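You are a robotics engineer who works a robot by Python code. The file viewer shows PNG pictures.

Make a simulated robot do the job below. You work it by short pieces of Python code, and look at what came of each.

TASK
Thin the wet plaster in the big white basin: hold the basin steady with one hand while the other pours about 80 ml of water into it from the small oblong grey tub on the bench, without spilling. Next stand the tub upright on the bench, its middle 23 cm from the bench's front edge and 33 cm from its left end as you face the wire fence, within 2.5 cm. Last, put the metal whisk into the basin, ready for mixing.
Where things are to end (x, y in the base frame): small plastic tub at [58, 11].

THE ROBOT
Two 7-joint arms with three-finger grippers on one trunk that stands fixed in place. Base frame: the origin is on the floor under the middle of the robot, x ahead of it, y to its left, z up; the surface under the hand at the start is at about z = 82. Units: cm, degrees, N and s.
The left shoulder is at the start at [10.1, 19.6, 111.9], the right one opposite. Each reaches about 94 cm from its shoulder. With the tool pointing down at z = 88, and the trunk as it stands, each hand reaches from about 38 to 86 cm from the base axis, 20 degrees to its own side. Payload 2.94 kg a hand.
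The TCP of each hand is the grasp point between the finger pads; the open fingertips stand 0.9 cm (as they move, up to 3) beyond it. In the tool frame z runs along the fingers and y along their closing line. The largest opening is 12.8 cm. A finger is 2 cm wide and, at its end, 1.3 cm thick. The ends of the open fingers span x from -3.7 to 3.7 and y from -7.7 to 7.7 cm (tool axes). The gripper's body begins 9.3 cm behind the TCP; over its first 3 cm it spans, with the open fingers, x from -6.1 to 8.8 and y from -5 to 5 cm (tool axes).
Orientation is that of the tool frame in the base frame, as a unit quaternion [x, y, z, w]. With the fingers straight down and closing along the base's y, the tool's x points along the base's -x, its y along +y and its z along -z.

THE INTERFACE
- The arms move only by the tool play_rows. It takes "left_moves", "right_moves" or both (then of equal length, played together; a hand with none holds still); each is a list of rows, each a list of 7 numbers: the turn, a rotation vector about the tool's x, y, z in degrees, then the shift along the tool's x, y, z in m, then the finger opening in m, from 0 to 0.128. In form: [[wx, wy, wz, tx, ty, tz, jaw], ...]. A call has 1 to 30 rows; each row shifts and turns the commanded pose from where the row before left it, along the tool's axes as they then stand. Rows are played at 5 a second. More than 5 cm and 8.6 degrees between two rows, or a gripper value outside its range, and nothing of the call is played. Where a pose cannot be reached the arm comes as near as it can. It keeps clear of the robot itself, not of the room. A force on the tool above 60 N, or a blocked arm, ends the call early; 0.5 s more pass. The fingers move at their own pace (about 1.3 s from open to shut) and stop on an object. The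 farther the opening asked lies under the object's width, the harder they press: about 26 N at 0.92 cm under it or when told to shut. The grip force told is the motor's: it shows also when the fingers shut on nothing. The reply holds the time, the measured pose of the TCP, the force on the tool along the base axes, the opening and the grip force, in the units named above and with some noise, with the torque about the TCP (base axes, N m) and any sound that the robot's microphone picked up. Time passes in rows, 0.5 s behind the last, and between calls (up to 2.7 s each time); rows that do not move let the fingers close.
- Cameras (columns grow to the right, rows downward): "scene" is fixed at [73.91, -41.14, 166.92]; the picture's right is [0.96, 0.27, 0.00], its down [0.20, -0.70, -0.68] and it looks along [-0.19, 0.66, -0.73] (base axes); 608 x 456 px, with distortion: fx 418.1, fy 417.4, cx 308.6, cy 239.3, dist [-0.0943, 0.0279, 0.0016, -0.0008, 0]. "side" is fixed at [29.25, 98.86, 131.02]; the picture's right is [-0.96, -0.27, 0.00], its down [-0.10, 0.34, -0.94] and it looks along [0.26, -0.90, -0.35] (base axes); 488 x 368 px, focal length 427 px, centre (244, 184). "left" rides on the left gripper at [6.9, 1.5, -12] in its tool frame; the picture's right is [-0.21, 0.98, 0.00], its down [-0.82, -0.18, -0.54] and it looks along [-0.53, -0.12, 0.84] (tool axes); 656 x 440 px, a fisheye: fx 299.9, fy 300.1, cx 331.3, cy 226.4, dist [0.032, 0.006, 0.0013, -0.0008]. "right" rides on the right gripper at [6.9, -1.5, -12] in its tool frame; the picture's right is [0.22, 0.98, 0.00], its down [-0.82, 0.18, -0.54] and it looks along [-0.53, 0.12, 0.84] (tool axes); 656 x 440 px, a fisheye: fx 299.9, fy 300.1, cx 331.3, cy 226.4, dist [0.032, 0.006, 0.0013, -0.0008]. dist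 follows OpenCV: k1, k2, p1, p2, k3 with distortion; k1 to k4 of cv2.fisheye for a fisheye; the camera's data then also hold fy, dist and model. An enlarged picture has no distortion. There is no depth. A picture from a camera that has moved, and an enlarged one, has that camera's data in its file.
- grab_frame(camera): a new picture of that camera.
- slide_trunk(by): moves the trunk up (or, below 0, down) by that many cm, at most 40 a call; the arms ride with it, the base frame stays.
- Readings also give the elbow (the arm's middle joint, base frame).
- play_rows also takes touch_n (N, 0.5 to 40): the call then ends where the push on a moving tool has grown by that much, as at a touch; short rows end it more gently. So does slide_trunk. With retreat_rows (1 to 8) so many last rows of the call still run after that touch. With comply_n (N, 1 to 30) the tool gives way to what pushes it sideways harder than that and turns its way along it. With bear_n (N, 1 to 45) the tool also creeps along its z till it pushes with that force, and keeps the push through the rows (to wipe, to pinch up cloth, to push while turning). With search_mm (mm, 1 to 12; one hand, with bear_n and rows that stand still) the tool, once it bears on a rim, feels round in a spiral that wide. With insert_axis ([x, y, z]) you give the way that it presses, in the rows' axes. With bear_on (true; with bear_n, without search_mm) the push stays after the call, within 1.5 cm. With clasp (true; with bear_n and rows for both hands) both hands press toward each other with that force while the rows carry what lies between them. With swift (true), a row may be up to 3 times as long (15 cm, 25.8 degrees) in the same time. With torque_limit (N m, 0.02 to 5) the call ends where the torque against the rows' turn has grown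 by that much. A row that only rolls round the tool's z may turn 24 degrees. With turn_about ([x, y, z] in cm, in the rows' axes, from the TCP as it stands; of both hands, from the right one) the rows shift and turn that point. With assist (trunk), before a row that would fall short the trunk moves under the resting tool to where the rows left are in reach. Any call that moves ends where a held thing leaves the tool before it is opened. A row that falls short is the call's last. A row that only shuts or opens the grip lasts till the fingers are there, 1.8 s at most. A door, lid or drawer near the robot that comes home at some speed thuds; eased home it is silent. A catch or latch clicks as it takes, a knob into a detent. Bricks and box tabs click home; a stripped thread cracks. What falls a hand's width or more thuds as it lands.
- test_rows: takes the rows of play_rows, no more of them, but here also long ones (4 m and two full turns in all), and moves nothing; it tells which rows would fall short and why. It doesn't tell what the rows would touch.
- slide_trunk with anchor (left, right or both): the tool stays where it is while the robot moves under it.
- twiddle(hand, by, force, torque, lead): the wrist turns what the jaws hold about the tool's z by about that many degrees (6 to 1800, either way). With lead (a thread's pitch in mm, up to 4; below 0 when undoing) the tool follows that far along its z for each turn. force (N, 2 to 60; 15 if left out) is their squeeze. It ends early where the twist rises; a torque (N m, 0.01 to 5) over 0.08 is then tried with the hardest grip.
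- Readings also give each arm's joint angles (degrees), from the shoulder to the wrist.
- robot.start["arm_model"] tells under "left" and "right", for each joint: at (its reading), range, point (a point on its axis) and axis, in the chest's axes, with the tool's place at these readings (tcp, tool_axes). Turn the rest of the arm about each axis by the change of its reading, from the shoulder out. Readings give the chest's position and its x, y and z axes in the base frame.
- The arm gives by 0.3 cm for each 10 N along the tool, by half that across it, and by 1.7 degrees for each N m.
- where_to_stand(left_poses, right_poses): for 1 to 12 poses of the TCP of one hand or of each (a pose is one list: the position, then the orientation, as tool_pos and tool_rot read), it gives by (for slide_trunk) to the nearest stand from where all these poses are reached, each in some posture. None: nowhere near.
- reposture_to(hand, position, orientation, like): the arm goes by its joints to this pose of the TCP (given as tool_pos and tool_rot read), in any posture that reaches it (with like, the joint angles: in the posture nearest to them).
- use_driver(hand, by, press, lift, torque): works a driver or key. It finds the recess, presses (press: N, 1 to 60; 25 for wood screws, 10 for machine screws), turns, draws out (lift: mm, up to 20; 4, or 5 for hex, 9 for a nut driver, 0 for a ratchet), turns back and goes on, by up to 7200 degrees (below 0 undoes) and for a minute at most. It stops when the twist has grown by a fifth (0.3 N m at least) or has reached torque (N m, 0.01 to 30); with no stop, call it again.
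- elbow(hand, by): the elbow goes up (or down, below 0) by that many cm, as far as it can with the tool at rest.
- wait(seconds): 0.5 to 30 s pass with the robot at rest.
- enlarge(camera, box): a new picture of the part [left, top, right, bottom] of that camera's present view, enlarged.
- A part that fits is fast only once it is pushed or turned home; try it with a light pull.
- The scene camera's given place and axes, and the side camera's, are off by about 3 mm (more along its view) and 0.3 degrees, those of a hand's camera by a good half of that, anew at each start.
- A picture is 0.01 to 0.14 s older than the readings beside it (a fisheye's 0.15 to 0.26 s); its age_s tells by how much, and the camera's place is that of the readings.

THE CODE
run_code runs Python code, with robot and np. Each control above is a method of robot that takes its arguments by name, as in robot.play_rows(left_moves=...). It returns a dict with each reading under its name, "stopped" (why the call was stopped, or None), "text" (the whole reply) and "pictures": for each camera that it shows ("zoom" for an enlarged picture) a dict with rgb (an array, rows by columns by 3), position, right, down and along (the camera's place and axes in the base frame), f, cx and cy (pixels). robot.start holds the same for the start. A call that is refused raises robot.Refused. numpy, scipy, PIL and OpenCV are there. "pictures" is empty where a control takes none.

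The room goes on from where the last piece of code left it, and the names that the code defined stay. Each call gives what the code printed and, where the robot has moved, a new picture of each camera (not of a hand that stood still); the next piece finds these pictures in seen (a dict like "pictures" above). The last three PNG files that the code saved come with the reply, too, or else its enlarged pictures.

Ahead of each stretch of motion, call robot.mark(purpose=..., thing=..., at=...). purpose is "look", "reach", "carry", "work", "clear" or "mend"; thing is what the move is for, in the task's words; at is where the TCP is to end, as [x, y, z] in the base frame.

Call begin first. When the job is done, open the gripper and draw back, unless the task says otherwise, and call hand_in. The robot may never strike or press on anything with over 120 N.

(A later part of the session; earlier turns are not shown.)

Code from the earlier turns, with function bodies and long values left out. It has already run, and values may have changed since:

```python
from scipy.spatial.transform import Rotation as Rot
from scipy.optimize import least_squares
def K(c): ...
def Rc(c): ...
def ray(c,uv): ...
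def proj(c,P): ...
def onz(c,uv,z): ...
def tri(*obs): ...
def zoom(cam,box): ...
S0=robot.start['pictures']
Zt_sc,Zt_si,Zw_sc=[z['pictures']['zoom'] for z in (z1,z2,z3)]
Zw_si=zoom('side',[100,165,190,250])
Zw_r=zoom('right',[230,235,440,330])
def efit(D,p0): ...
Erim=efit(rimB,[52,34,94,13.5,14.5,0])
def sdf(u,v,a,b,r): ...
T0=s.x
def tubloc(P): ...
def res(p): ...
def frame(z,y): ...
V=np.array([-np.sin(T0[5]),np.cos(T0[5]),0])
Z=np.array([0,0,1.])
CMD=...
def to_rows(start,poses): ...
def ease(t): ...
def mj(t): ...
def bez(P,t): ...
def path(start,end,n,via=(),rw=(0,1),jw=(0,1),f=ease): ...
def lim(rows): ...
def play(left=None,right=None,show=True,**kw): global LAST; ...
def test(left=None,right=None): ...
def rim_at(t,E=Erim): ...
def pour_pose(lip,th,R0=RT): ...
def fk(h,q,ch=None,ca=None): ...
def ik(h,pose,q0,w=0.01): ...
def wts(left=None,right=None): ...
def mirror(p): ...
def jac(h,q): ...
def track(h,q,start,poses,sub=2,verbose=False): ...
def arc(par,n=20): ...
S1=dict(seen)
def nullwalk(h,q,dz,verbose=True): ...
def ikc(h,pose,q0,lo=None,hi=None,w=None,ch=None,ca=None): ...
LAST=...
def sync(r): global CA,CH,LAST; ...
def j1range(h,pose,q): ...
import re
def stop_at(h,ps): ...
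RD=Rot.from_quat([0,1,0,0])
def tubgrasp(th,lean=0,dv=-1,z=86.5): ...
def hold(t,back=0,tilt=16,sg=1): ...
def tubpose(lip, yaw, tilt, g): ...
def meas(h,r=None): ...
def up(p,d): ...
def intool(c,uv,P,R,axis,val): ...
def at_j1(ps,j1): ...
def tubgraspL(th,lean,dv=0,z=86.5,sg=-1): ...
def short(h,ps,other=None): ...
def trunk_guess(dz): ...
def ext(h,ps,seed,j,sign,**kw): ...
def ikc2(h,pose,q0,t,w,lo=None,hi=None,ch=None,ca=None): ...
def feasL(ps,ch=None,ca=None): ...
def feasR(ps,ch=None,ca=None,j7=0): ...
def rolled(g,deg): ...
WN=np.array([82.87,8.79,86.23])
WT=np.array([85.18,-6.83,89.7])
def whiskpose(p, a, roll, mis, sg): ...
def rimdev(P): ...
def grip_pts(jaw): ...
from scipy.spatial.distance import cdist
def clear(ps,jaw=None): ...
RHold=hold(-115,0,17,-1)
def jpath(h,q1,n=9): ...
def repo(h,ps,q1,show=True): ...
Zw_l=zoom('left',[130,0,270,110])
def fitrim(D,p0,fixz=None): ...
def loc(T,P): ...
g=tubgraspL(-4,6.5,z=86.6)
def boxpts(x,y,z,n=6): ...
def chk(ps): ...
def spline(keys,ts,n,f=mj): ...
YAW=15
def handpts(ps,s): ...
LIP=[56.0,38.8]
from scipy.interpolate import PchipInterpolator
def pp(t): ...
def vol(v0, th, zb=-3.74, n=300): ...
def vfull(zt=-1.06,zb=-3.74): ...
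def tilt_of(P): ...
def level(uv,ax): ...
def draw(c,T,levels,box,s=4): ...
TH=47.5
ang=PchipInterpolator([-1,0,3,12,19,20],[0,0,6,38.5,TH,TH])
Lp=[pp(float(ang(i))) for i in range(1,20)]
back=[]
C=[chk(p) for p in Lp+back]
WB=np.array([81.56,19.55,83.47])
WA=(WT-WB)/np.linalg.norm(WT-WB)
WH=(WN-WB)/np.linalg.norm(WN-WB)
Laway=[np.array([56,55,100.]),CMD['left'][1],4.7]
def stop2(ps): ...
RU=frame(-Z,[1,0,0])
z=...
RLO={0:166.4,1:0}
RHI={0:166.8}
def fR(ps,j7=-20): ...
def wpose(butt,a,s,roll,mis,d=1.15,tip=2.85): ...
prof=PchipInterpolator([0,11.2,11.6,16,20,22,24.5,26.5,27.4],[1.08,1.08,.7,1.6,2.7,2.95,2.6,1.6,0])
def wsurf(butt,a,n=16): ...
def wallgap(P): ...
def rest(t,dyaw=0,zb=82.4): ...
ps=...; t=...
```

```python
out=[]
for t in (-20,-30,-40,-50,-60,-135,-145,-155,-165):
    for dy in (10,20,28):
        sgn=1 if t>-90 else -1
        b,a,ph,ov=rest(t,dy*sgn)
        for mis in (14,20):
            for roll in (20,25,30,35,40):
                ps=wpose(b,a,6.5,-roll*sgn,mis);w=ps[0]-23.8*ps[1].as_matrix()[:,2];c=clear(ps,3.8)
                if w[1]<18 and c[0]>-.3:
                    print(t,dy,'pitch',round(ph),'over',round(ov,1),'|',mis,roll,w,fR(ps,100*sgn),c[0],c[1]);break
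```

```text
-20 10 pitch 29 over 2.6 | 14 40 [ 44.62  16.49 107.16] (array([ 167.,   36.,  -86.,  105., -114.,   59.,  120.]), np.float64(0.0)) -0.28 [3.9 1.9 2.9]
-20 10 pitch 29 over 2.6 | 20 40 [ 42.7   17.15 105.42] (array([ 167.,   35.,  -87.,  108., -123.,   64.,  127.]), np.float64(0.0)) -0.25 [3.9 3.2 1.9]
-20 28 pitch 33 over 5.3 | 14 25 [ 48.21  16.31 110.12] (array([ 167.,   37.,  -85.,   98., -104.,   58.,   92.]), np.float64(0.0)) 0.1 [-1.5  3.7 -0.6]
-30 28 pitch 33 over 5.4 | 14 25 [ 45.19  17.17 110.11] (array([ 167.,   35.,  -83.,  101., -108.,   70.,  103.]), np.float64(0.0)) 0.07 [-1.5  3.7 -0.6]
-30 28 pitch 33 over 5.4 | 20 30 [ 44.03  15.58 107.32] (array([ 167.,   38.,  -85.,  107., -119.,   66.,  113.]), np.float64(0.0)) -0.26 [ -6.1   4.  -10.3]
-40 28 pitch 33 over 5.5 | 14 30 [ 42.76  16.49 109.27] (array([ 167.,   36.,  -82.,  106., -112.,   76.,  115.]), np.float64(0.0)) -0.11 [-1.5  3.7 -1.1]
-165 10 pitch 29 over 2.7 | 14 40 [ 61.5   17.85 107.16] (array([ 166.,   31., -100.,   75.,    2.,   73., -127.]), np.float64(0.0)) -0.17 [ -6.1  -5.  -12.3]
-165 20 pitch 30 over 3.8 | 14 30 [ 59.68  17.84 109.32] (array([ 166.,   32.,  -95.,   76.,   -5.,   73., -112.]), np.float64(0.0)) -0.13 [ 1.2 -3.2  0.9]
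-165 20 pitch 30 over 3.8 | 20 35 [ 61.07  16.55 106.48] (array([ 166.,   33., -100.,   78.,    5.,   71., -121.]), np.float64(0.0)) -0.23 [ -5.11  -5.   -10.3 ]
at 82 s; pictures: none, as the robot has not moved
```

```python
def lifted(b,a,deg):
    c=b+a*23.5;Q=Rot.from_rotvec(np.cross(Z,a)/np.linalg.norm(np.cross(Z,a))*np.radians(deg));a2=Q.apply(a);return c-a2*23.5,a2
SG=7.0;out=[]
for t in (5,-3,-10,-18,-26):
    for dy in (0,8,15,22):
        b0,a0,ph,ov=rest(t,dy)
        for ex in (1.5,3,4.5):
            b,a=lifted(b0,a0,ex)
            for mis in (14,18):
                for roll in range(24,48,2):
                    ps=wpose(b,a,SG,-roll,mis);w=ps[0]-23.8*ps[1].as_matrix()[:,2]
                    if w[1]<17.3:
                        c=clear(ps,3.6);out.append((float(c[0]),t,dy,ex,mis,roll,round(float(ov),1),w,c[1]));break
for ex in (1.5,3,4.5):
    for mis in (14,18):
        for o in sorted([o for o in out if o[3]==ex and o[4]==mis],key=lambda o:-o[0])[:4]: print(o)
for mis,roll in ((14,32),(14,35),(16,31),(18,30)):
    ps=wpose(WB,WH,SG,roll,mis);G=grip_pts(3.8);P=ps[0]+ps[1].apply(G)
    sl=np.linalg.norm(np.maximum(np.c_[84-P[:,0],P[:,1]-10,P[:,2]-84.6],0),axis=1).min()
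    print(mis,roll,fR(ps),'low',round(P[:,2].min(),2),'slab',round(sl,2),stop2([up(ps,[-5,-8,10]),ps])[1][:120])
```

```text
(-0.05, -10, 0, 1.5, 14, 46, 2.3, array([ 44.65,  16.79, 105.38]), array([3.9, 3.1, 2.9]))
(-0.11, -26, 15, 1.5, 14, 36, 3.1, array([ 42.77,  17.04, 107.83]), array([2.7, 3.1, 2.4]))
(-0.19, -3, 0, 1.5, 14, 42, 2.4, array([ 46.35,  17.22, 106.42]), array([3.9, 3.1, 2.9]))
(-0.21, -18, 15, 1.5, 14, 34, 3.1, array([ 45.02,  16.65, 108.25]), array([2.7, 3.1, 2.4]))
(-0.07, -10, 0, 1.5, 18, 46, 2.3, array([ 43.35,  17.23, 104.24]), array([3.9, 3.1, 2.9]))
(-0.21, 5, 0, 1.5, 18, 40, 2.4, array([ 47.23,  17.22, 105.74]), array([3.9, 3.1, 2.9]))
(-0.22, -3, 0, 1.5, 18, 44, 2.4, array([ 45.35,  16.86, 104.76]), array([3.9, 3.1, 2.9]))
(-0.31, 5, 22, 1.5, 18, 24, 3.7, array([ 51.74,  16.43, 108.74]), array([1.5, 3.1, 2.4]))
(-0.06, -10, 0, 3, 14, 46, 2.3, array([ 44.12,  16.82, 105.38]), array([3.9, 3.1, 2.9]))
(-0.07, 5, 8, 3, 14, 32, 2.5, array([ 49.06,  17.3 , 108.63]), array([3.9, 3.1, 2.9]))
(-0.08, 5, 0, 3, 14, 40, 2.4, array([ 48.02,  17.08, 106.9 ]), array([3.9, 3.1, 2.9]))
(-0.08, -3, 0, 3, 14, 42, 2.4, array([ 45.79,  17.18, 106.41]), array([3.9, 3.1, 2.9]))
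(0.13, 5, 8, 3, 18, 32, 2.5, array([ 47.8 ,  17.1 , 107.38]), array([3.9, 3.1, 2.9]))
(0.11, 5, 0, 3, 18, 40, 2.4, array([ 46.71,  17.11, 105.69]), array([3.9, 3.1, 2.9]))
(0.08, -3, 8, 3, 18, 34, 2.6, array([ 45.66,  17.23, 106.98]), array([3.9, 3.1, 2.9]))
(0.06, -10, 0, 3, 18, 46, 2.3, array([ 42.86,  17.26, 104.21]), array([3.9, 3.1, 2.9]))
(0.45, 5, 8, 4.5, 14, 32, 2.5, array([ 48.49,  17.08, 108.57]), array([3.9, 3.1, 2.9]))
(0.42, -3, 8, 4.5, 14, 34, 2.6, array([ 46.35,  17.1 , 108.17]), array([3.9, 3.1, 2.9]))
(0.38, 5, 0, 4.5, 14, 40, 2.4, array([ 47.47,  16.95, 106.86]), array([3.9, 3.1, 2.9]))
(0.35, -3, 0, 4.5, 14, 42, 2.4, array([ 45.24,  17.15, 106.39]), array([3.9, 3.1, 2.9]))
(0.66, 5, 8, 4.5, 18, 32, 2.5, array([ 47.26,  16.9 , 107.29]), array([3.9, 3.1, 2.9]))
(0.59, -3, 8, 4.5, 18, 34, 2.6, array([ 45.11,  17.12, 106.9 ]), array([ -6.1,   5. , -12.3]))
(0.58, 5, 0, 4.5, 18, 40, 2.4, array([ 46.19,  16.99, 105.62]), array([3.9, 3.1, 2.9]))
(0.47, -3, 0, 4.5, 18, 44, 2.4, array([ 44.33,  16.79, 104.67]), array([3.9, 3.1, 2.9]))
14 32 (array([ 167.,   35., -110.,   67.,  -76.,   64.,  -41.]), np.float64(0.0)) low 82.48 slab 0.7 every row is in reach
14 35 (array([ 167.,   37., -109.,   71.,  -81.,   62.,  -38.]), np.float64(0.0)) low 82.37 slab 0.84 every row is in reach
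16 31 (array([ 167.,   36., -110.,   67.,  -74.,   63.,  -43.]), np.float64(0.0)) low 82.55 slab 0.54 every row is in reach
18 30 (array([ 166.,   36., -110.,   66.,  -71.,   63.,  -45.]), np.float64(0.0)) low 82.57 slab 0.37 every row is in reach
at 82 s; pictures: scene, side
```

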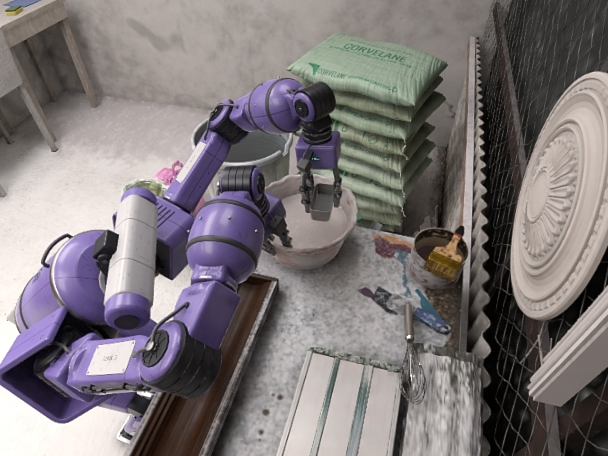

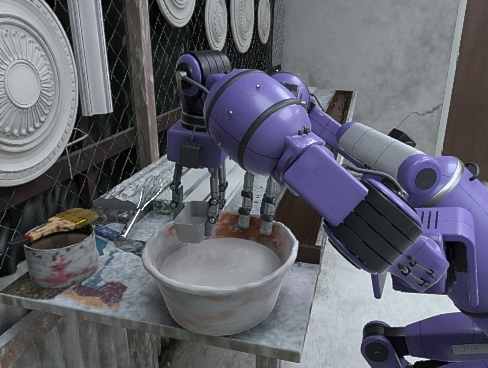

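```python
Wg=wpose(WB,WH,SG,31,16.5)
Rwait=[np.array([78.,1.,98.]),Wg[1],4.2]
Ropen=[RHold[0],RHold[1],4.2]
zt=RHold[1].as_matrix()[:,2]
def midR(a,b,f): return Rot.from_rotvec((b*a.inv()).as_rotvec()*f)*a
keys=[Ropen,[RHold[0]-zt*4.5,RHold[1],4.2],[np.array([50,15,101.5]),midR(RHold[1],Wg[1],.15),4.2],[np.array([63,5,101.5]),midR(RHold[1],Wg[1],.6),4.2],Rwait]
def arclen(keys): return np.r_[0,np.cumsum([np.linalg.norm(a[0]-b[0]) for a,b in zip(keys[:-1],keys[1:])])]
Rp=spline(keys,arclen(keys),16,f=ease)
HL=handpts(CMD['left'],1)
print([float(clear(p)[0]) for p in Rp],[round(float(cdist(handpts(p,-1),HL).min()),1) for p in Rp])
def tubat(c,yaw,roll=0):
    Q=Rot.from_euler('z',yaw,degrees=True)*Rot.from_rotvec(-V*np.radians(roll));return [np.array(c,float)+Q.apply(g[0]-T0[:3]),Q*g[1],4.7]
for yaw in (9.5,-10,-30):
    pl=[tubat([58,20,100.3],yaw),tubat([58.1,11.5,97],yaw),tubat([58.1,10.9,86],yaw)]
    print(yaw,short('left',[CMD['left']]*2+pl,Rwait),[(feasL(p)[0][[0,1,5]],round(float(cdist(handpts(p,1),handpts(Rwait,-1)).min()),1),chk(p)['hand_rim'],chk(p)['tub_rim']) for p in pl],clear(pl[-1],7.4))
t=short('right',[Ropen]+Rp);print(t,lim(to_rows(Ropen,Rp)))
if 'every row' in t:
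    robot.mark(purpose='clear',thing='big white basin',at=[float(x) for x in Rwait[0]])
    r=play(None,[Ropen]+Rp);sync(r)
```

```text
[1.0, 0.89, 1.48, 3.26, 4.8, 5.34, 6.58, 8.98, 11.99, 14.77, 17.51, 17.94, 18.11, 18.39, 18.64, 18.74] [4.1, 4.1, 4.2, 5.0, 6.9, 7.8, 8.0, 9.3, 11.4, 13.1, 15.1, 16.4, 17.5, 18.2, 18.5, 18.6]
9.5 every row is in reach [(array([ 33., 146., -94.]), 5.1, np.float64(3.1), np.float64(1.6)), (array([ 14., 146., -94.]), 1.3, np.float64(4.1), np.float64(2.9)), (array([ 16., 146., -75.]), 2.7, np.float64(0.8), np.float64(8.2))] (np.float64(1.64), array([-6.1,  5. , -9.3]), np.float64(23.17), np.float64(83.31))
-10 every row is in reach [(array([ 33., 146., -95.]), 6.4, np.float64(3.2), np.float64(1.6)), (array([ 14., 146., -93.]), 3.2, np.float64(3.6), np.float64(2.9)), (array([ 17., 146., -74.]), 3.4, np.float64(0.2), np.float64(8.1))] (np.float64(0.57), array([-6.1,  5. , -9.3]), np.float64(22.54), np.float64(83.31))
-30 every row is in reach [(array([ 31., 146., -96.]), 8.9, np.float64(3.2), np.float64(1.6)), (array([ 13., 146., -94.]), 3.4, np.float64(3.7), np.float64(3.7)), (array([ 16., 146., -75.]), 3.4, np.float64(0.5), np.float64(8.6))] (np.float64(0.85), array([-6.1,  5. , -9.3]), np.float64(23.05), np.float64(83.31))
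every row is in reach (np.float64(6.3), np.float64(4.2))
right err [ 0.1  -0.18 -0.26] [ 0.   -0.07 -0.39]
clock: 86.2
left_tool_pos: [56.45, 33.81, 100.14]
left_tool_rot: [0.737, -0.673, 0.064, -0.019]
left_contact_force: [-0.1, 0.2, -1.4]
left_ft_torque: [-0.03, 0.03, 0.01]
left_finger_gap: 5.36
left_gripper_force: 14.3
left_joint angles: [34.2, 127.3, 43.4, 86.4, 123.3, -108.9, 125.3]
left_elbow: [27.08, 47.75, 107.09]
right_tool_pos: [78.1, 0.82, 97.74]
right_tool_rot: [0.588, 0.766, 0.205, 0.158]
right_contact_force: [0.5, 0.2, 0.0]
right_ft_torque: [-0.02, -0.02, 0.01]
right_finger_gap: 4.22
right_gripper_force: 0.0
right_joint angles: [165.1, 54.2, -88.3, 76.3, -82.7, 82.6, -47.5]
right_elbow: [47.72, -28.41, 108.53]
right joints allow a turn about the tool's z of: [220.0, -120.0]
trunk travel left (down, up): [-10.0, 44.8]
chest position: [13.01, 0.06, 88.88]
chest axes: [[0.7038, 0.0001, -0.7104], [0.0, 1.0, 0.0], [0.7104, 0.0, 0.7038]]
stops so far: 3
at 86 s; pictures: scene, right, side
```

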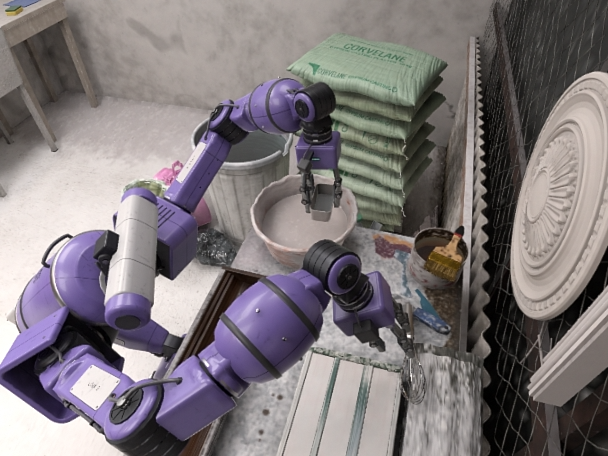

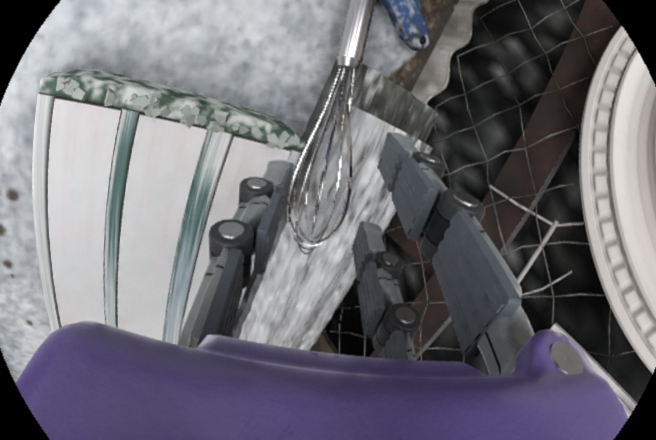

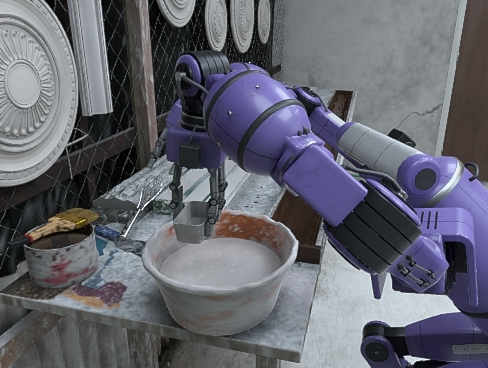

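```python
S6=dict(seen);Zw_r2=zoom('right',[220,0,480,260])
print('mould corner',tri((S0['scene'],(278,280)),(S0['right'],(388,160)),(S1['right'],(270,160))),onz(S0['scene'],(278,280),86))
HR=handpts(CMD['right'],-1)
qr=np.array(LAST['right_joint angles']);ptsR=fk('right',qr)[2];bulb=ptsR[3]+(ptsR[5]-ptsR[3])*.62
for yaw in (9.5,15,25):
    keys=[CMD['left'],tubat([57,26,100.5],15+(yaw-15)*.3),tubat([57.8,16.5,100.4],15+(yaw-15)*.7),tubat([58,12.6,97.5],yaw),tubat([58.1,10.9,92],yaw),tubat([58.1,10.8,86.7],yaw)]
    Lp=spline(keys,arclen(keys),20,f=ease);C=[chk(p) for p in Lp+[tubat([58.1,10.8,86],yaw)]]
    print(yaw,{k:[float(c[k]) for c in C[::2]] for k in C[0]},'bulb',min(np.linalg.norm(handpts(p,1)-bulb,axis=1).min() for p in Lp)-8.5,short('left',Lp))
p=Lp[12];D=cdist(handpts(p,1),HR);i,j=np.unravel_index(D.argmin(),D.shape);print(D.min(),p[1].inv().apply(handpts(p,1)[i]-p[0]),CMD['right'][1].inv().apply(HR[j]-CMD['right'][0]))
z1=zoom('scene',[290,225,430,365])
```

```text
mould corner (array([49.68, 16.75, 85.7 ]), [0.2, 0.37, 0.51]) [49.84 16.74 86.  ]
9.5 {'tub_rim': [3.5, 2.7, 1.7, 1.8, 1.8, 1.1, 2.4, 3.8, 5.9, 7.4, 8.2], 'tub_z': [95.4, 95.8, 96.3, 96.4, 96.4, 95.7, 92.0, 87.8, 84.6, 82.8, 81.9], 'hand_rim': [5.0, 4.9, 4.5, 3.5, 3.1, 2.6, 3.6, 4.2, 3.2, 1.6, 0.9], 'hands': [18.3, 16.6, 13.5, 9.5, 4.9, 2.4, 1.6, 2.6, 2.3, 2.5, 2.7]} bulb 6.612184251625495 every row is in reach
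15 {'tub_rim': [3.5, 2.7, 1.7, 1.8, 1.8, 1.1, 2.5, 4.0, 6.0, 7.5, 8.3], 'tub_z': [95.4, 95.8, 96.3, 96.4, 96.4, 95.7, 92.0, 87.8, 84.6, 82.8, 81.9], 'hand_rim': [5.0, 4.9, 4.6, 3.5, 3.1, 2.7, 3.9, 4.6, 3.4, 2.0, 1.4], 'hands': [18.3, 16.6, 13.6, 9.5, 5.0, 2.0, 1.5, 2.5, 2.1, 2.2, 2.4]} bulb 6.365053526641285 every row is in reach
25 {'tub_rim': [3.5, 2.7, 1.7, 1.8, 1.8, 1.2, 2.9, 4.3, 6.2, 7.7, 8.5], 'tub_z': [95.4, 95.8, 96.3, 96.4, 96.4, 95.7, 92.0, 87.8, 84.6, 82.8, 81.9], 'hand_rim': [5.0, 4.9, 4.6, 3.5, 3.1, 3.0, 4.4, 5.2, 4.0, 2.6, 2.0], 'hands': [18.3, 16.7, 13.6, 9.7, 5.1, 1.3, 1.1, 1.8, 1.2, 1.4, 1.6]} bulb 5.944466939390969 every row is in reach
1.1450689305065087 [  6.81  -5.   -12.3 ] [ 10.   -4.3 -16. ]
at 86 s; pictures: scene, side, 652_zoom.png, 656_zoom.png
```

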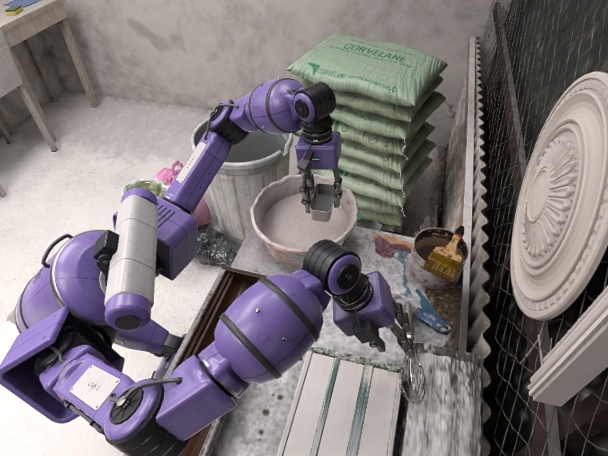

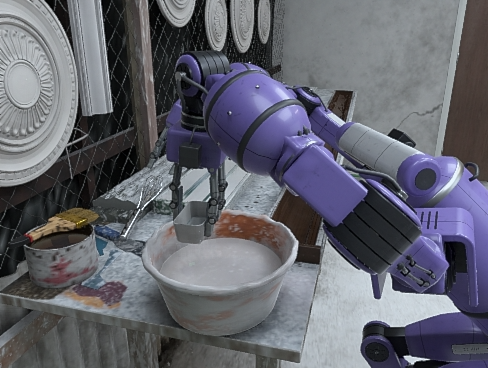

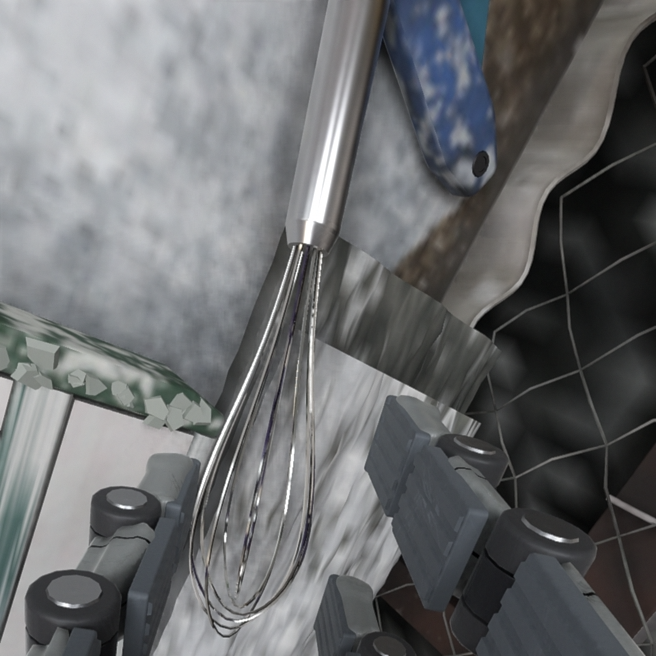

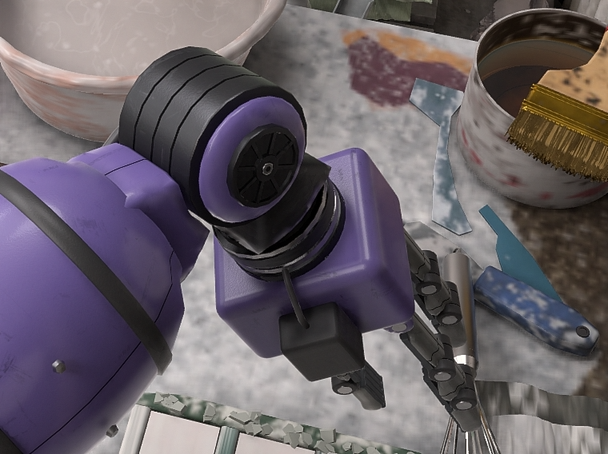

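```python
yaw=15
keys=[CMD['left'],tubat([57,26,100.6],yaw),tubat([57.8,16,100.6],yaw),tubat([58,12.4,97.5],yaw),tubat([58.1,11,92],yaw),tubat([58.1,10.95,86.45],yaw)]
Lp=spline(keys,arclen(keys),21,f=ease)
Pput=tubat([58.1,10.95,85.95],yaw)
t=short('left',Lp+[Pput]);print(t)
if 'every row' in t:
    robot.mark(purpose='carry',thing='small oblong grey tub',at=[float(x) for x in Pput[0]])
    r=play(Lp);sync(r)
    if not r['stopped'] and np.linalg.norm(meas('left')[0]-Lp[-1][0])<.6:
        r=play([tubat([58.1,10.95,z],yaw) for z in (86.3,86.15,86.02,85.92,85.85)],touch_n=2.5);sync(r)
    z1=zoom('left',[225,80,435,300])
```

```text
every row is in reach
left err [ 0.04 -0.01  0.08] [-0.28 -0.07 -0.15]
clock: 90.7
left_tool_pos: [58.14, 10.94, 87.15]
left_tool_rot: [0.736, -0.673, 0.066, -0.017]
left_contact_force: [-0.5, 0.0, -0.4]
left_ft_torque: [-0.01, -0.02, -0.01]
left_finger_gap: 5.32
left_gripper_force: 14.4
left_joint angles: [12.0, 144.6, 54.6, 105.3, 127.4, -78.6, 151.6]
left_elbow: [34.57, 38.81, 111.15]
right_tool_pos: [78.08, 0.82, 97.73]
right_tool_rot: [0.588, 0.766, 0.205, 0.158]
right_contact_force: [0.2, -0.3, -0.4]
right_ft_torque: [-0.01, 0.0, 0.03]
right_finger_gap: 4.22
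right_gripper_force: 0.0
right_joint angles: [165.1, 54.2, -88.3, 76.4, -82.7, 82.6, -47.4]
right_elbow: [47.72, -28.41, 108.53]
left joints allow a turn about the tool's z of: [100.0, -20.0]
trunk travel left (down, up): [-10.0, 44.8]
chest position: [13.02, 0.06, 88.87]
chest axes: [[0.7037, 0.0, -0.7105], [0.0, 1.0, 0.0], [0.7105, 0.0, 0.7037]]
stops so far: 3
left err [ 0.07 -0.08  0.18] [-0.12 -0.06 -0.14]
clock: 92.1
left_tool_pos: [58.17, 10.87, 86.65]
left_tool_rot: [0.736, -0.673, 0.065, -0.018]
left_contact_force: [0.7, -0.6, 0.0]
left_ft_torque: [0.03, 0.0, 0.0]
left_finger_gap: 5.32
left_gripper_force: 14.2
left_joint angles: [11.8, 144.6, 54.3, 105.7, 127.2, -78.1, 151.8]
left_elbow: [34.4, 39.11, 110.97]
right_tool_pos: [78.08, 0.82, 97.73]
right_tool_rot: [0.588, 0.766, 0.205, 0.158]
right_contact_force: [0.4, 0.3, -0.1]
right_ft_torque: [0.01, 0.03, -0.02]
right_finger_gap: 4.22
right_gripper_force: 0.0
right_joint angles: [165.1, 54.2, -88.3, 76.4, -82.7, 82.6, -47.4]
right_elbow: [47.72, -28.41, 108.53]
left joints allow a turn about the tool's z of: [100.0, -20.0]
trunk travel left (down, up): [-9.9, 44.8]
chest position: [13.02, 0.06, 88.87]
chest axes: [[0.7038, 0.0, -0.7104], [0.0, 1.0, 0.0], [0.7104, 0.0, 0.7038]]
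stops so far: 3
stopped in row 5 (left hand): the force on the tool changed by as much as was asked; the commanded pose now lies on the row's line, as far along as the tool got
at 92 s; pictures: scene, left, side, 661_zoom.png
```

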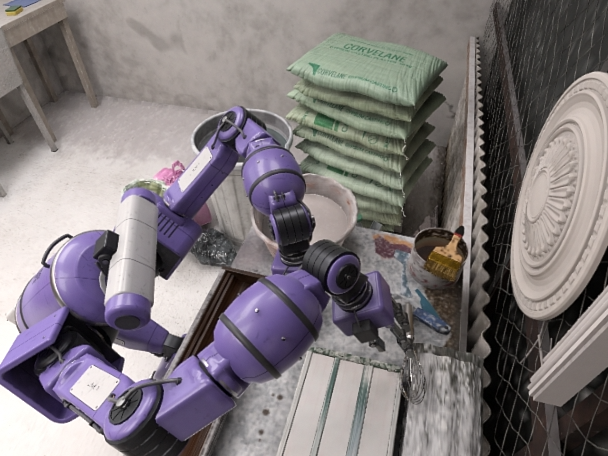

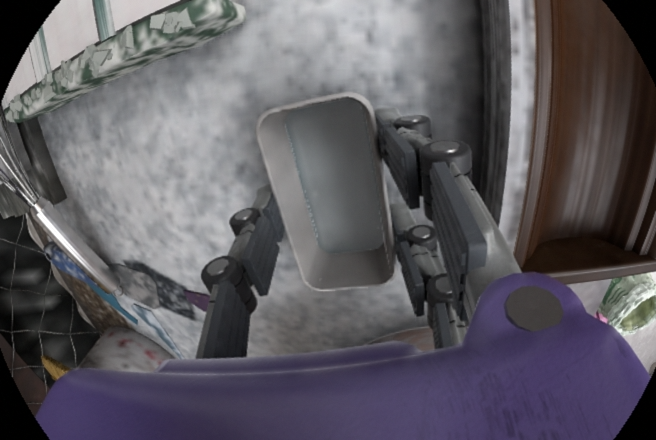

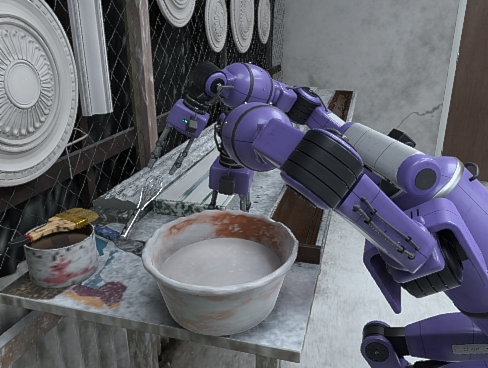

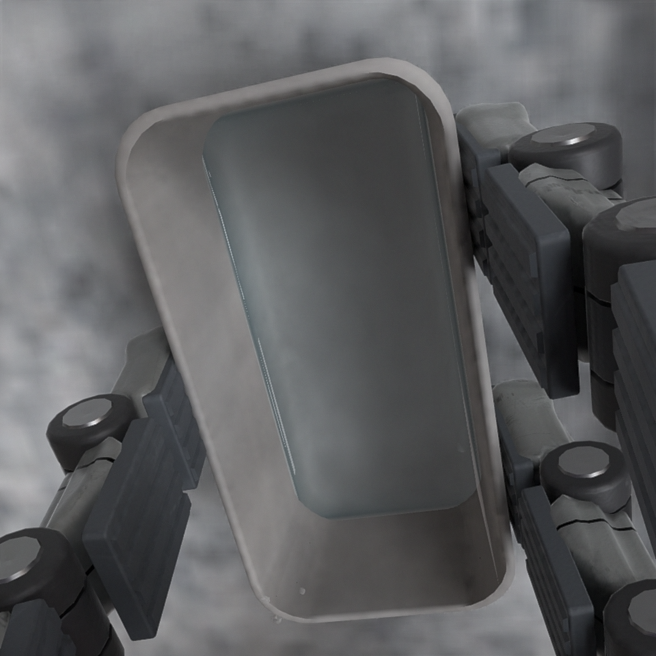

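```python
L0=[CMD['left'][0],CMD['left'][1],7.4]
Lend=[np.array([56,52,103.]),Rot.from_euler('y',-8,degrees=True)*Rot.from_euler('x',-14,degrees=True)*Rot.from_euler('z',20,degrees=True)*RD,7.4]
keys=[L0,up(L0,[-.2,0,5]),up(L0,[-.3,2,11]),[np.array([57.5,19,101]),midR(L0[1],Lend[1],.05),7.4],[np.array([57.5,35,102]),midR(L0[1],Lend[1],.45),7.4],Lend]
Lp=spline(keys,arclen(keys),21,f=ease)
print([float(clear(p)[0]) for p in Lp],min(cdist(handpts(p,1),HR).min() for p in Lp))
t=short('left',[L0]+Lp);l=lim(to_rows(L0,Lp));print(t,l)
if 'every row' in t and l[0]<8.6:
    robot.mark(purpose='clear',thing='small oblong grey tub',at=[float(x) for x in Lend[0]])
    r=play([L0]+Lp);sync(r)
    Zf=zoom('scene',[280,280,345,350])
```

```text
[2.31, 2.88, 4.02, 4.54, 4.36, 3.46, 2.17, 2.75, 3.65, 4.08, 5.41, 5.86, 6.29, 4.76, 4.14, 4.4, 4.35, 4.92, 5.69, 6.38, 6.65] 1.9113508442355984
every row is in reach (np.float64(8.3), np.float64(3.7))
left err [-0.25 -0.03  0.11] [0.17 0.07 0.29]
clock: 97.4
left_tool_pos: [55.75, 51.97, 103.11]
left_tool_rot: [-0.166, 0.976, -0.13, 0.047]
left_contact_force: [1.0, 0.2, -0.4]
left_ft_torque: [0.0, 0.02, 0.0]
left_finger_gap: 7.38
left_gripper_force: 0.1
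left_joint angles: [44.0, 129.6, 17.2, 51.6, 128.7, -115.2, 12.9]
left_elbow: [25.64, 47.9, 108.04]
right_tool_pos: [78.08, 0.82, 97.72]
right_tool_rot: [0.588, 0.766, 0.205, 0.158]
right_contact_force: [0.4, 0.2, 0.0]
right_ft_torque: [-0.01, -0.01, 0.0]
right_finger_gap: 4.22
right_gripper_force: 0.0
right_joint angles: [165.1, 54.2, -88.2, 76.3, -82.7, 82.7, -47.5]
right_elbow: [47.46, -28.22, 108.46]
left joints allow a turn about the tool's z of: [180.0, -170.0]
trunk travel left (down, up): [-9.9, 44.8]
chest position: [13.02, 0.02, 88.8]
chest axes: [[0.7034, 0.0, -0.7108], [0.0, 1.0, -0.0001], [0.7108, 0.0001, 0.7034]]
stops so far: 3
at 97 s; pictures: scene, left, side, 665_zoom.png
```

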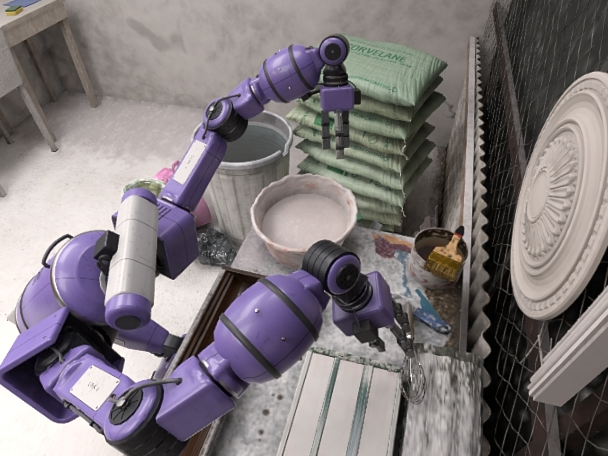

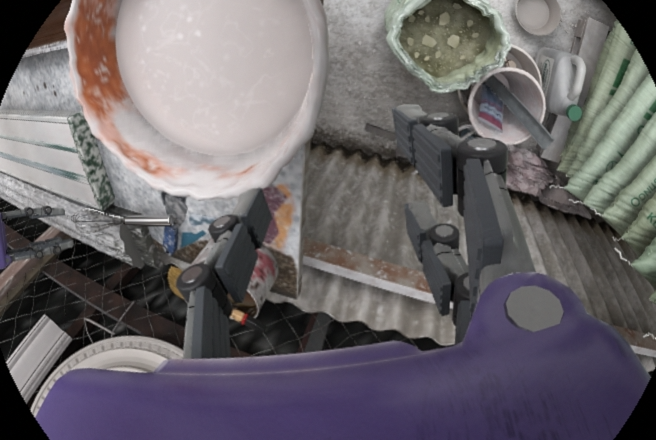

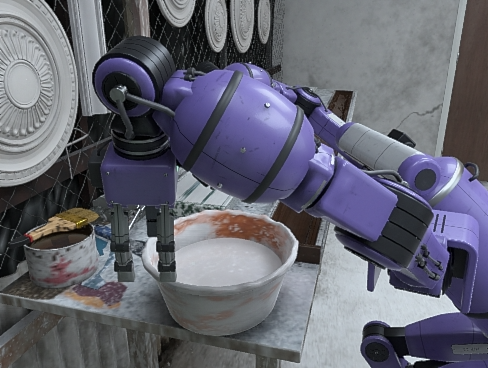

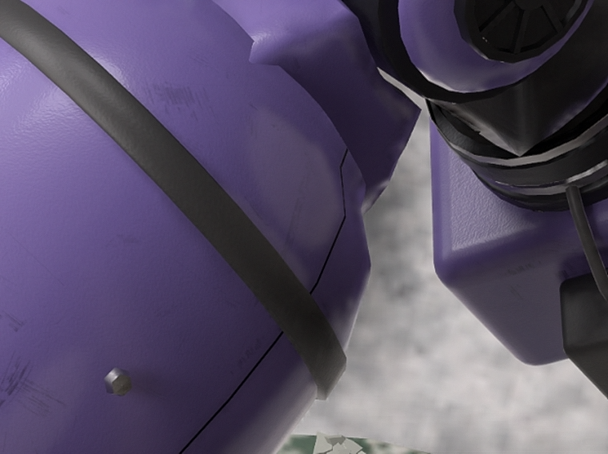

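```python
print('neck',tri((Zw_sc,(281,174)),(Zw_si,(217,190)),(Zw_r,(254,327)),(Zw_r2,(310,246))),proj(Zw_r2,[WB+WH*4,WB+WH*10.3,WN,WT]))
zw=Wg[1].as_matrix()[:,2]
Wpre=[Wg[0]-zw*5,Wg[1],4.2]
Rp=path(CMD['right'],Wpre,8,via=[Wg[0]-zw*9.5])
t=short('right',Rp+[Wg]);print(t)
if 'every row' in t:
    robot.mark(purpose='reach',thing='metal whisk',at=[float(x) for x in Wg[0]])
    r=play(None,Rp);sync(r)
    Zw_r3=zoom('right',[200,40,480,320]);Pw3=meas('right')
```

```text
neck (array([82.91,  8.74, 86.24]), [0.28, 0.22, 0.21, 0.14]) [[354.06  10.74]
 [314.08 213.98]
 [308.96 240.01]
 [233.59 626.78]]
every row is in reach
right err [ 0.07 -0.1  -0.15] [ 0.09  0.04 -0.45]
clock: 99.4
left_tool_pos: [55.76, 51.97, 103.08]
left_tool_rot: [-0.167, 0.976, -0.129, 0.047]
left_contact_force: [0.4, 0.1, -0.2]
left_ft_torque: [-0.01, 0.03, -0.01]
left_finger_gap: 7.38
left_gripper_force: 0.1
left_joint angles: [44.0, 129.4, 17.1, 51.9, 128.6, -115.0, 13.1]
left_elbow: [25.64, 47.9, 108.04]
right_tool_pos: [79.22, 11.83, 90.85]
right_tool_rot: [0.589, 0.766, 0.205, 0.157]
right_contact_force: [0.4, -0.2, 0.5]
right_ft_torque: [0.0, 0.01, -0.01]
right_finger_gap: 4.22
right_gripper_force: 0.0
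right_joint angles: [162.9, 40.0, -94.1, 69.8, -83.6, 74.8, -40.4]
right_elbow: [49.97, -19.65, 107.14]
right joints allow a turn about the tool's z of: [210.0, -130.0]
trunk travel left (down, up): [-9.9, 44.8]
chest position: [13.02, -0.05, 88.88]
chest axes: [[0.7039, 0.0001, -0.7103], [-0.0001, 1.0, 0.0], [0.7103, 0.0001, 0.7039]]
stops so far: 3
at 99 s; pictures: scene, right, side, 669_zoom.png
```

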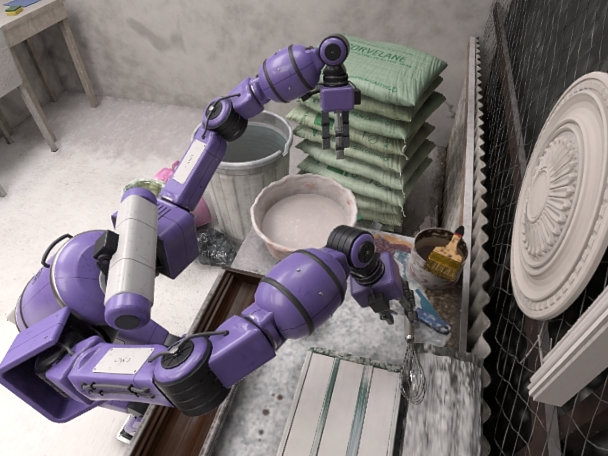

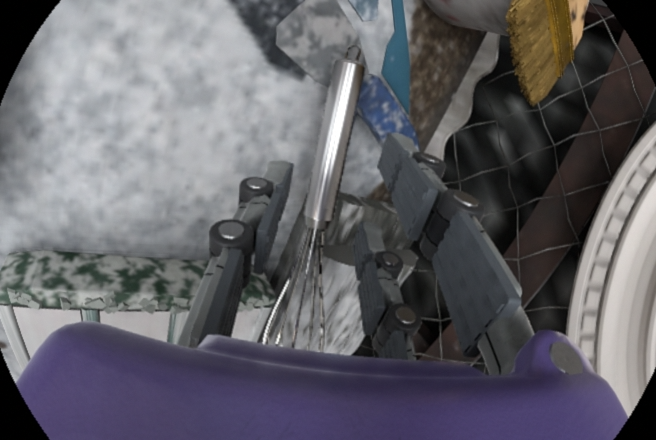

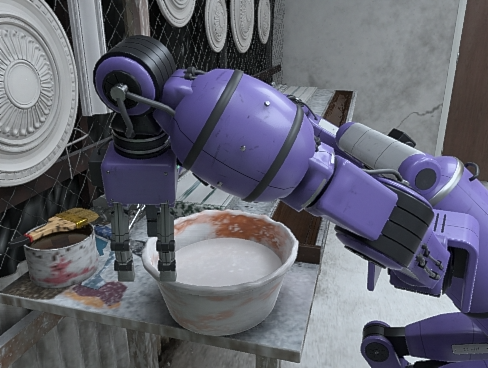

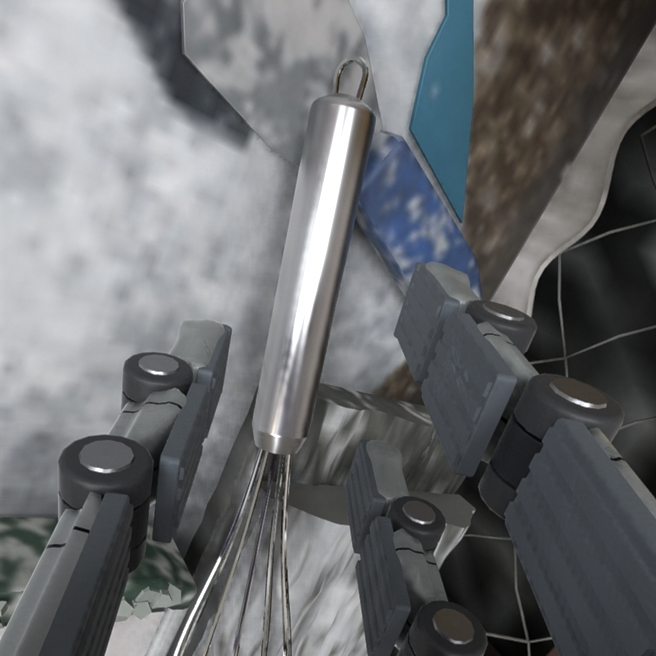

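```python
print(proj(Zw_r3,[WB,WN]))
b2,e1=tri((Zw_sc,(273,53)),(Zw_si,(147,318)),(Zw_l,(460,415)),(Zw_r3,(344,104)));n2,e2=tri((Zw_sc,(281,174)),(Zw_si,(217,190)),(Zw_r2,(310,243)),(Zw_r3,(277,448)));print(b2,e1,n2,e2)
for uv,P in (((344,104),WB),((277,448),WN)):
    o,d=ray(Zw_r3,uv);Q=o+d*((P-o)@d);print('in grasp frame',Wg[1].inv().apply(Q-Wg[0]),Wg[1].inv().apply(P-Wg[0]))
o,d=ray(Zw_r3,(310,272));dist=(WB+WH*6-o)@d;print('dia',np.arccos(ray(Zw_r3,(279,266))[1]@ray(Zw_r3,(342,278))[1])*dist)
print('slab top edge',tri((Zw_r3,(325,392)),(Zw_r2,(345,241))))
```

```text
[[346.6  101.97]
 [277.59 446.47]]
[81.52 19.48 83.51] [0.27, 0.34, 0.43, 0.04] [82.87  8.84 86.28] [0.18, 0.2, 0.13, 0.09]
in grasp frame [ 6.65 -0.06  3.69] [ 6.71 -0.    3.69]
in grasp frame [-4.06 -0.01  0.48] [-4.01 -0.    0.51]
dia 2.110128778013772
slab top edge (array([86.63, 10.01, 83.1 ]), [0.01, 0.01])
at 99 s; pictures: none, as the robot has not moved
```

```python
Wg=wpose(WB,WH,SG,31,16.5,d=1.25);Wg[2]=3.7
Rp=path(CMD['right'],Wg,6,jw=(0,.15))
robot.mark(purpose='reach',thing='metal whisk',at=[float(x) for x in Wg[0]])
r=play(None,Rp);sync(r)
if not r['stopped'] and np.linalg.norm(r['right_contact_force'])<4:
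    r=play(None,[[Wg[0],Wg[1],1.15]]);sync(r)
Zw_r4=zoom('right',[200,20,480,340]);Pw4=meas('right')
```

```text
right err [ 0.1  -0.16 -0.2 ] [ 0.17 -0.02 -0.44]
clock: 100.9
left_tool_pos: [55.72, 51.95, 103.13]
left_tool_rot: [-0.167, 0.976, -0.129, 0.048]
left_contact_force: [-0.6, -0.5, 0.0]
left_ft_torque: [0.0, -0.01, -0.01]
left_finger_gap: 7.38
left_gripper_force: 0.0
left_joint angles: [44.0, 129.5, 17.2, 51.9, 128.6, -115.0, 13.1]
left_elbow: [25.64, 47.9, 108.04]
right_tool_pos: [81.71, 12.45, 86.38]
right_tool_rot: [0.589, 0.766, 0.206, 0.157]
right_contact_force: [-0.7, -0.1, -0.7]
right_ft_torque: [-0.02, 0.0, 0.05]
right_finger_gap: 3.71
right_gripper_force: 0.0
right_joint angles: [161.1, 37.4, -99.6, 66.7, -82.1, 68.6, -41.7]
right_elbow: [50.26, -17.92, 105.73]
right joints allow a turn about the tool's z of: [210.0, -30.0]
trunk travel left (down, up): [-9.9, 44.8]
chest position: [12.99, -0.06, 88.87]
chest axes: [[0.7041, 0.0, -0.7101], [0.0, 1.0, 0.0001], [0.7101, 0.0, 0.7041]]
stops so far: 3
right err [ 0.13 -0.17 -0.22] [ 0.17 -0.02 -0.44]
clock: 101.9
left_tool_pos: [55.75, 51.96, 103.1]
left_tool_rot: [-0.167, 0.976, -0.129, 0.048]
left_contact_force: [-1.0, -0.1, 0.1]
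left_mean force: [0.0, 0.07, 0.05]
left_ft_torque: [0.02, -0.03, 0.01]
left_finger_gap: 7.38
left_gripper_force: 0.1
left_joint angles: [44.0, 129.5, 17.2, 51.9, 128.6, -115.0, 13.1]
left_elbow: [25.64, 47.9, 108.04]
right_tool_pos: [81.74, 12.44, 86.36]
right_tool_rot: [0.589, 0.766, 0.206, 0.157]
right_contact_force: [-0.4, 0.0, -0.5]
right_mean force: [-0.07, 0.02, 0.17]
right_ft_torque: [-0.02, -0.01, -0.03]
right_finger_gap: 2.03
right_gripper_force: 20.5
right_joint angles: [161.1, 37.4, -99.6, 66.7, -82.1, 68.6, -41.7]
right_elbow: [50.26, -17.92, 105.73]
right joints allow a turn about the tool's z of: [210.0, -30.0]
trunk travel left (down, up): [-9.9, 44.8]
chest position: [13.01, -0.05, 88.86]
chest axes: [[0.7039, 0.0, -0.7103], [0.0, 1.0, 0.0], [0.7103, 0.0, 0.7039]]
stops so far: 3
at 102 s; pictures: scene, right, side, 673_zoom.png
```

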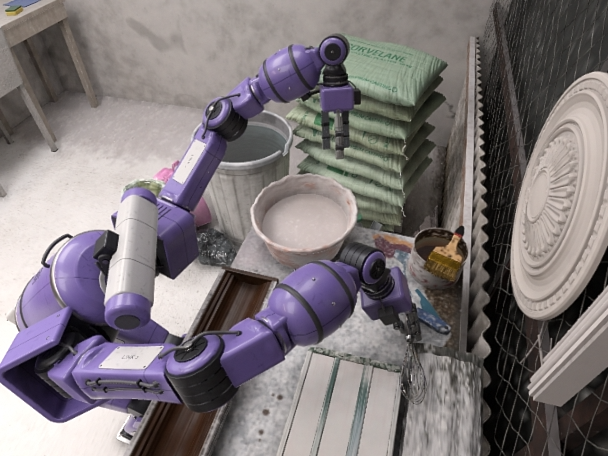

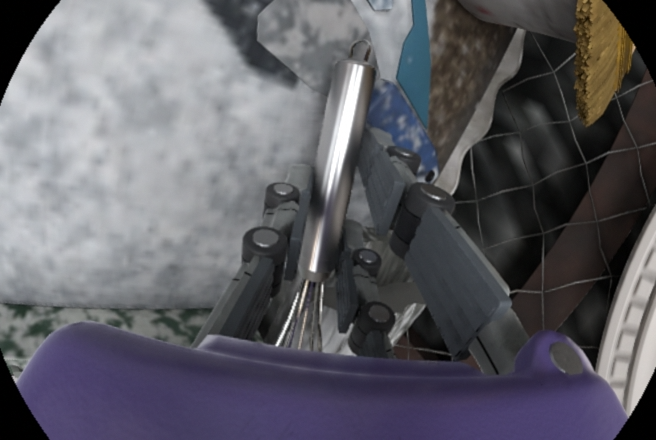

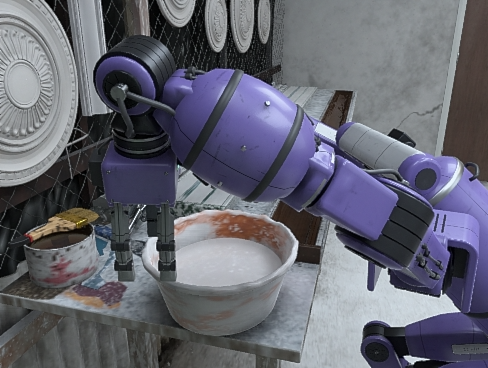

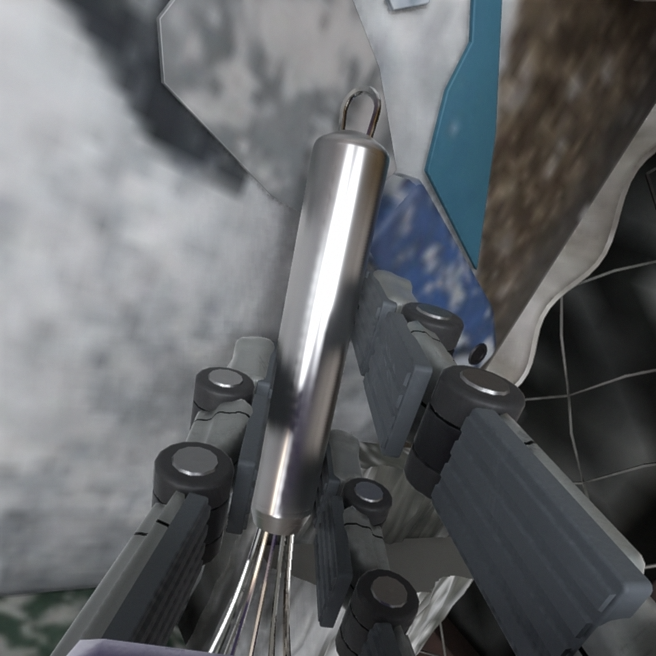

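```python
Bt=Pw4[1].inv().apply(WB-Pw4[0]);At=Pw4[1].inv().apply(WA);print(Bt,At)
MIS=np.degrees(np.arcsin(-At[2]));print(MIS)
o,d=ray(seen['scene'],(128,320));o2,d2=ray(seen['scene'],(140,203))
for hw in (13,15,17): print(hw,o+d*(-hw-o[1])/d[1],o2+d2*(hw-o2[1])/d2[1])
def Rw(a,roll): return wpose(np.zeros(3),a,0,roll,MIS)[1]
def from_whisk(b,a,roll,j=1.15):
    R=Rw(a,roll);return [b-R.apply(Bt),R,j]
def whisk_of(ps): return ps[0]+ps[1].apply(Bt),ps[1].apply(At)
def adir(az,pitch): az,pitch=np.radians([az,pitch]);return np.array([np.cos(az)*np.cos(pitch),np.sin(az)*np.cos(pitch),-np.sin(pitch)])
def wrist(ps): return ps[0]-23.8*ps[1].as_matrix()[:,2]
RLO={0:162,1:0};RHI={0:164}
for t,dy in ((10,8),(5,8),(5,4),(0,8),(5,12)):
    b0,a0,ph,ov=rest(t,dy)
    for ex in (4.5,6):
        b,a=lifted(b0,a0,ex);b=b-a*[1,1,0]*.4
        for roll in range(24,46):
            ps=from_whisk(b,a,-roll)
            if wrist(ps)[1]<17.0: print(t,dy,ex,roll,'over',round(ov,1),wrist(ps),fR(ps,100),clear(ps,3.4)[:2],clear(ps,2.1)[0],round(clear(ps,3.4)[3],1));break
```

```text
[ 6.91 -0.02  3.34] [-0.97  0.01 -0.26]
15.02820177090783
13 [ 33.83 -13.   106.18] [ 20.83  13.   107.45]
15 [ 36.68 -15.   110.5 ] [ 18.87  15.   105.25]
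17 [ 39.52 -17.   114.82] [ 16.9   17.   103.06]
10 8 4.5 33 over 2.4 [ 50.34  16.74 107.85] (array([164.,  36., -86.,  96., -99.,  40.,  80.]), np.float64(0.0)) (np.float64(0.2), array([3.9, 3. , 2.9])) 0.61 89.3
10 8 6 32 over 2.4 [ 49.54  16.74 107.96] (array([ 164.,   36.,  -85.,   97., -102.,   42.,   82.]), np.float64(0.0)) (np.float64(0.72), array([2.7, 3. , 2.9])) 1.16 89.6
5 8 4.5 33 over 2.5 [ 48.71  16.94 107.84] (array([ 164.,   36.,  -85.,   98., -105.,   45.,   89.]), np.float64(0.0)) (np.float64(0.24), array([3.9, 3. , 2.9])) 0.63 89.3
5 8 6 33 over 2.5 [ 48.15  16.73 107.76] (array([ 164.,   36.,  -85.,  100., -108.,   46.,   91.]), np.float64(0.0)) (np.float64(0.69), array([2.7, 3. , 2.9])) 1.07 89.6
5 4 4.5 37 over 2.4 [ 48.19  16.87 107.03] (array([ 164.,   36.,  -86.,  100., -109.,   44.,   97.]), np.float64(0.0)) (np.float64(0.13), array([3.9, 3. , 2.9])) 0.58 89.2
5 4 6 36 over 2.4 [ 47.4   16.99 107.17] (array([ 164.,   36.,  -85.,  101., -112.,   46.,   98.]), np.float64(0.0)) (np.float64(0.71), array([3.9, 3. , 2.9])) 1.15 89.5
0 8 4.5 34 over 2.6 [ 47.31  16.99 107.64] (array([ 164.,   36.,  -84.,  100., -110.,   50.,   97.]), np.float64(0.0)) (np.float64(0.23), array([3.9, 3. , 2.9])) 0.62 89.3
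0 8 6 34 over 2.6 [ 46.74  16.84 107.56] (array([ 164.,   36.,  -84.,  102., -112.,   51.,   99.]), np.float64(0.0)) (np.float64(0.66), array([2.7, 3. , 2.9])) 0.88 89.6
5 12 4.5 30 over 2.7 [ 49.46  16.8  108.39] (array([ 164.,   36.,  -85.,   97., -101.,   45.,   83.]), np.float64(0.0)) (np.float64(0.08), array([2.7, 3. , 2.9])) 0.52 89.4
5 12 6 29 over 2.7 [ 48.65  16.83 108.47] (array([ 164.,   36.,  -84.,   98., -104.,   47.,   84.]), np.float64(0.0)) (np.float64(0.5), array([2.7, 3. , 2.9])) 0.96 89.8
at 102 s; pictures: none, as the robot has not moved
```

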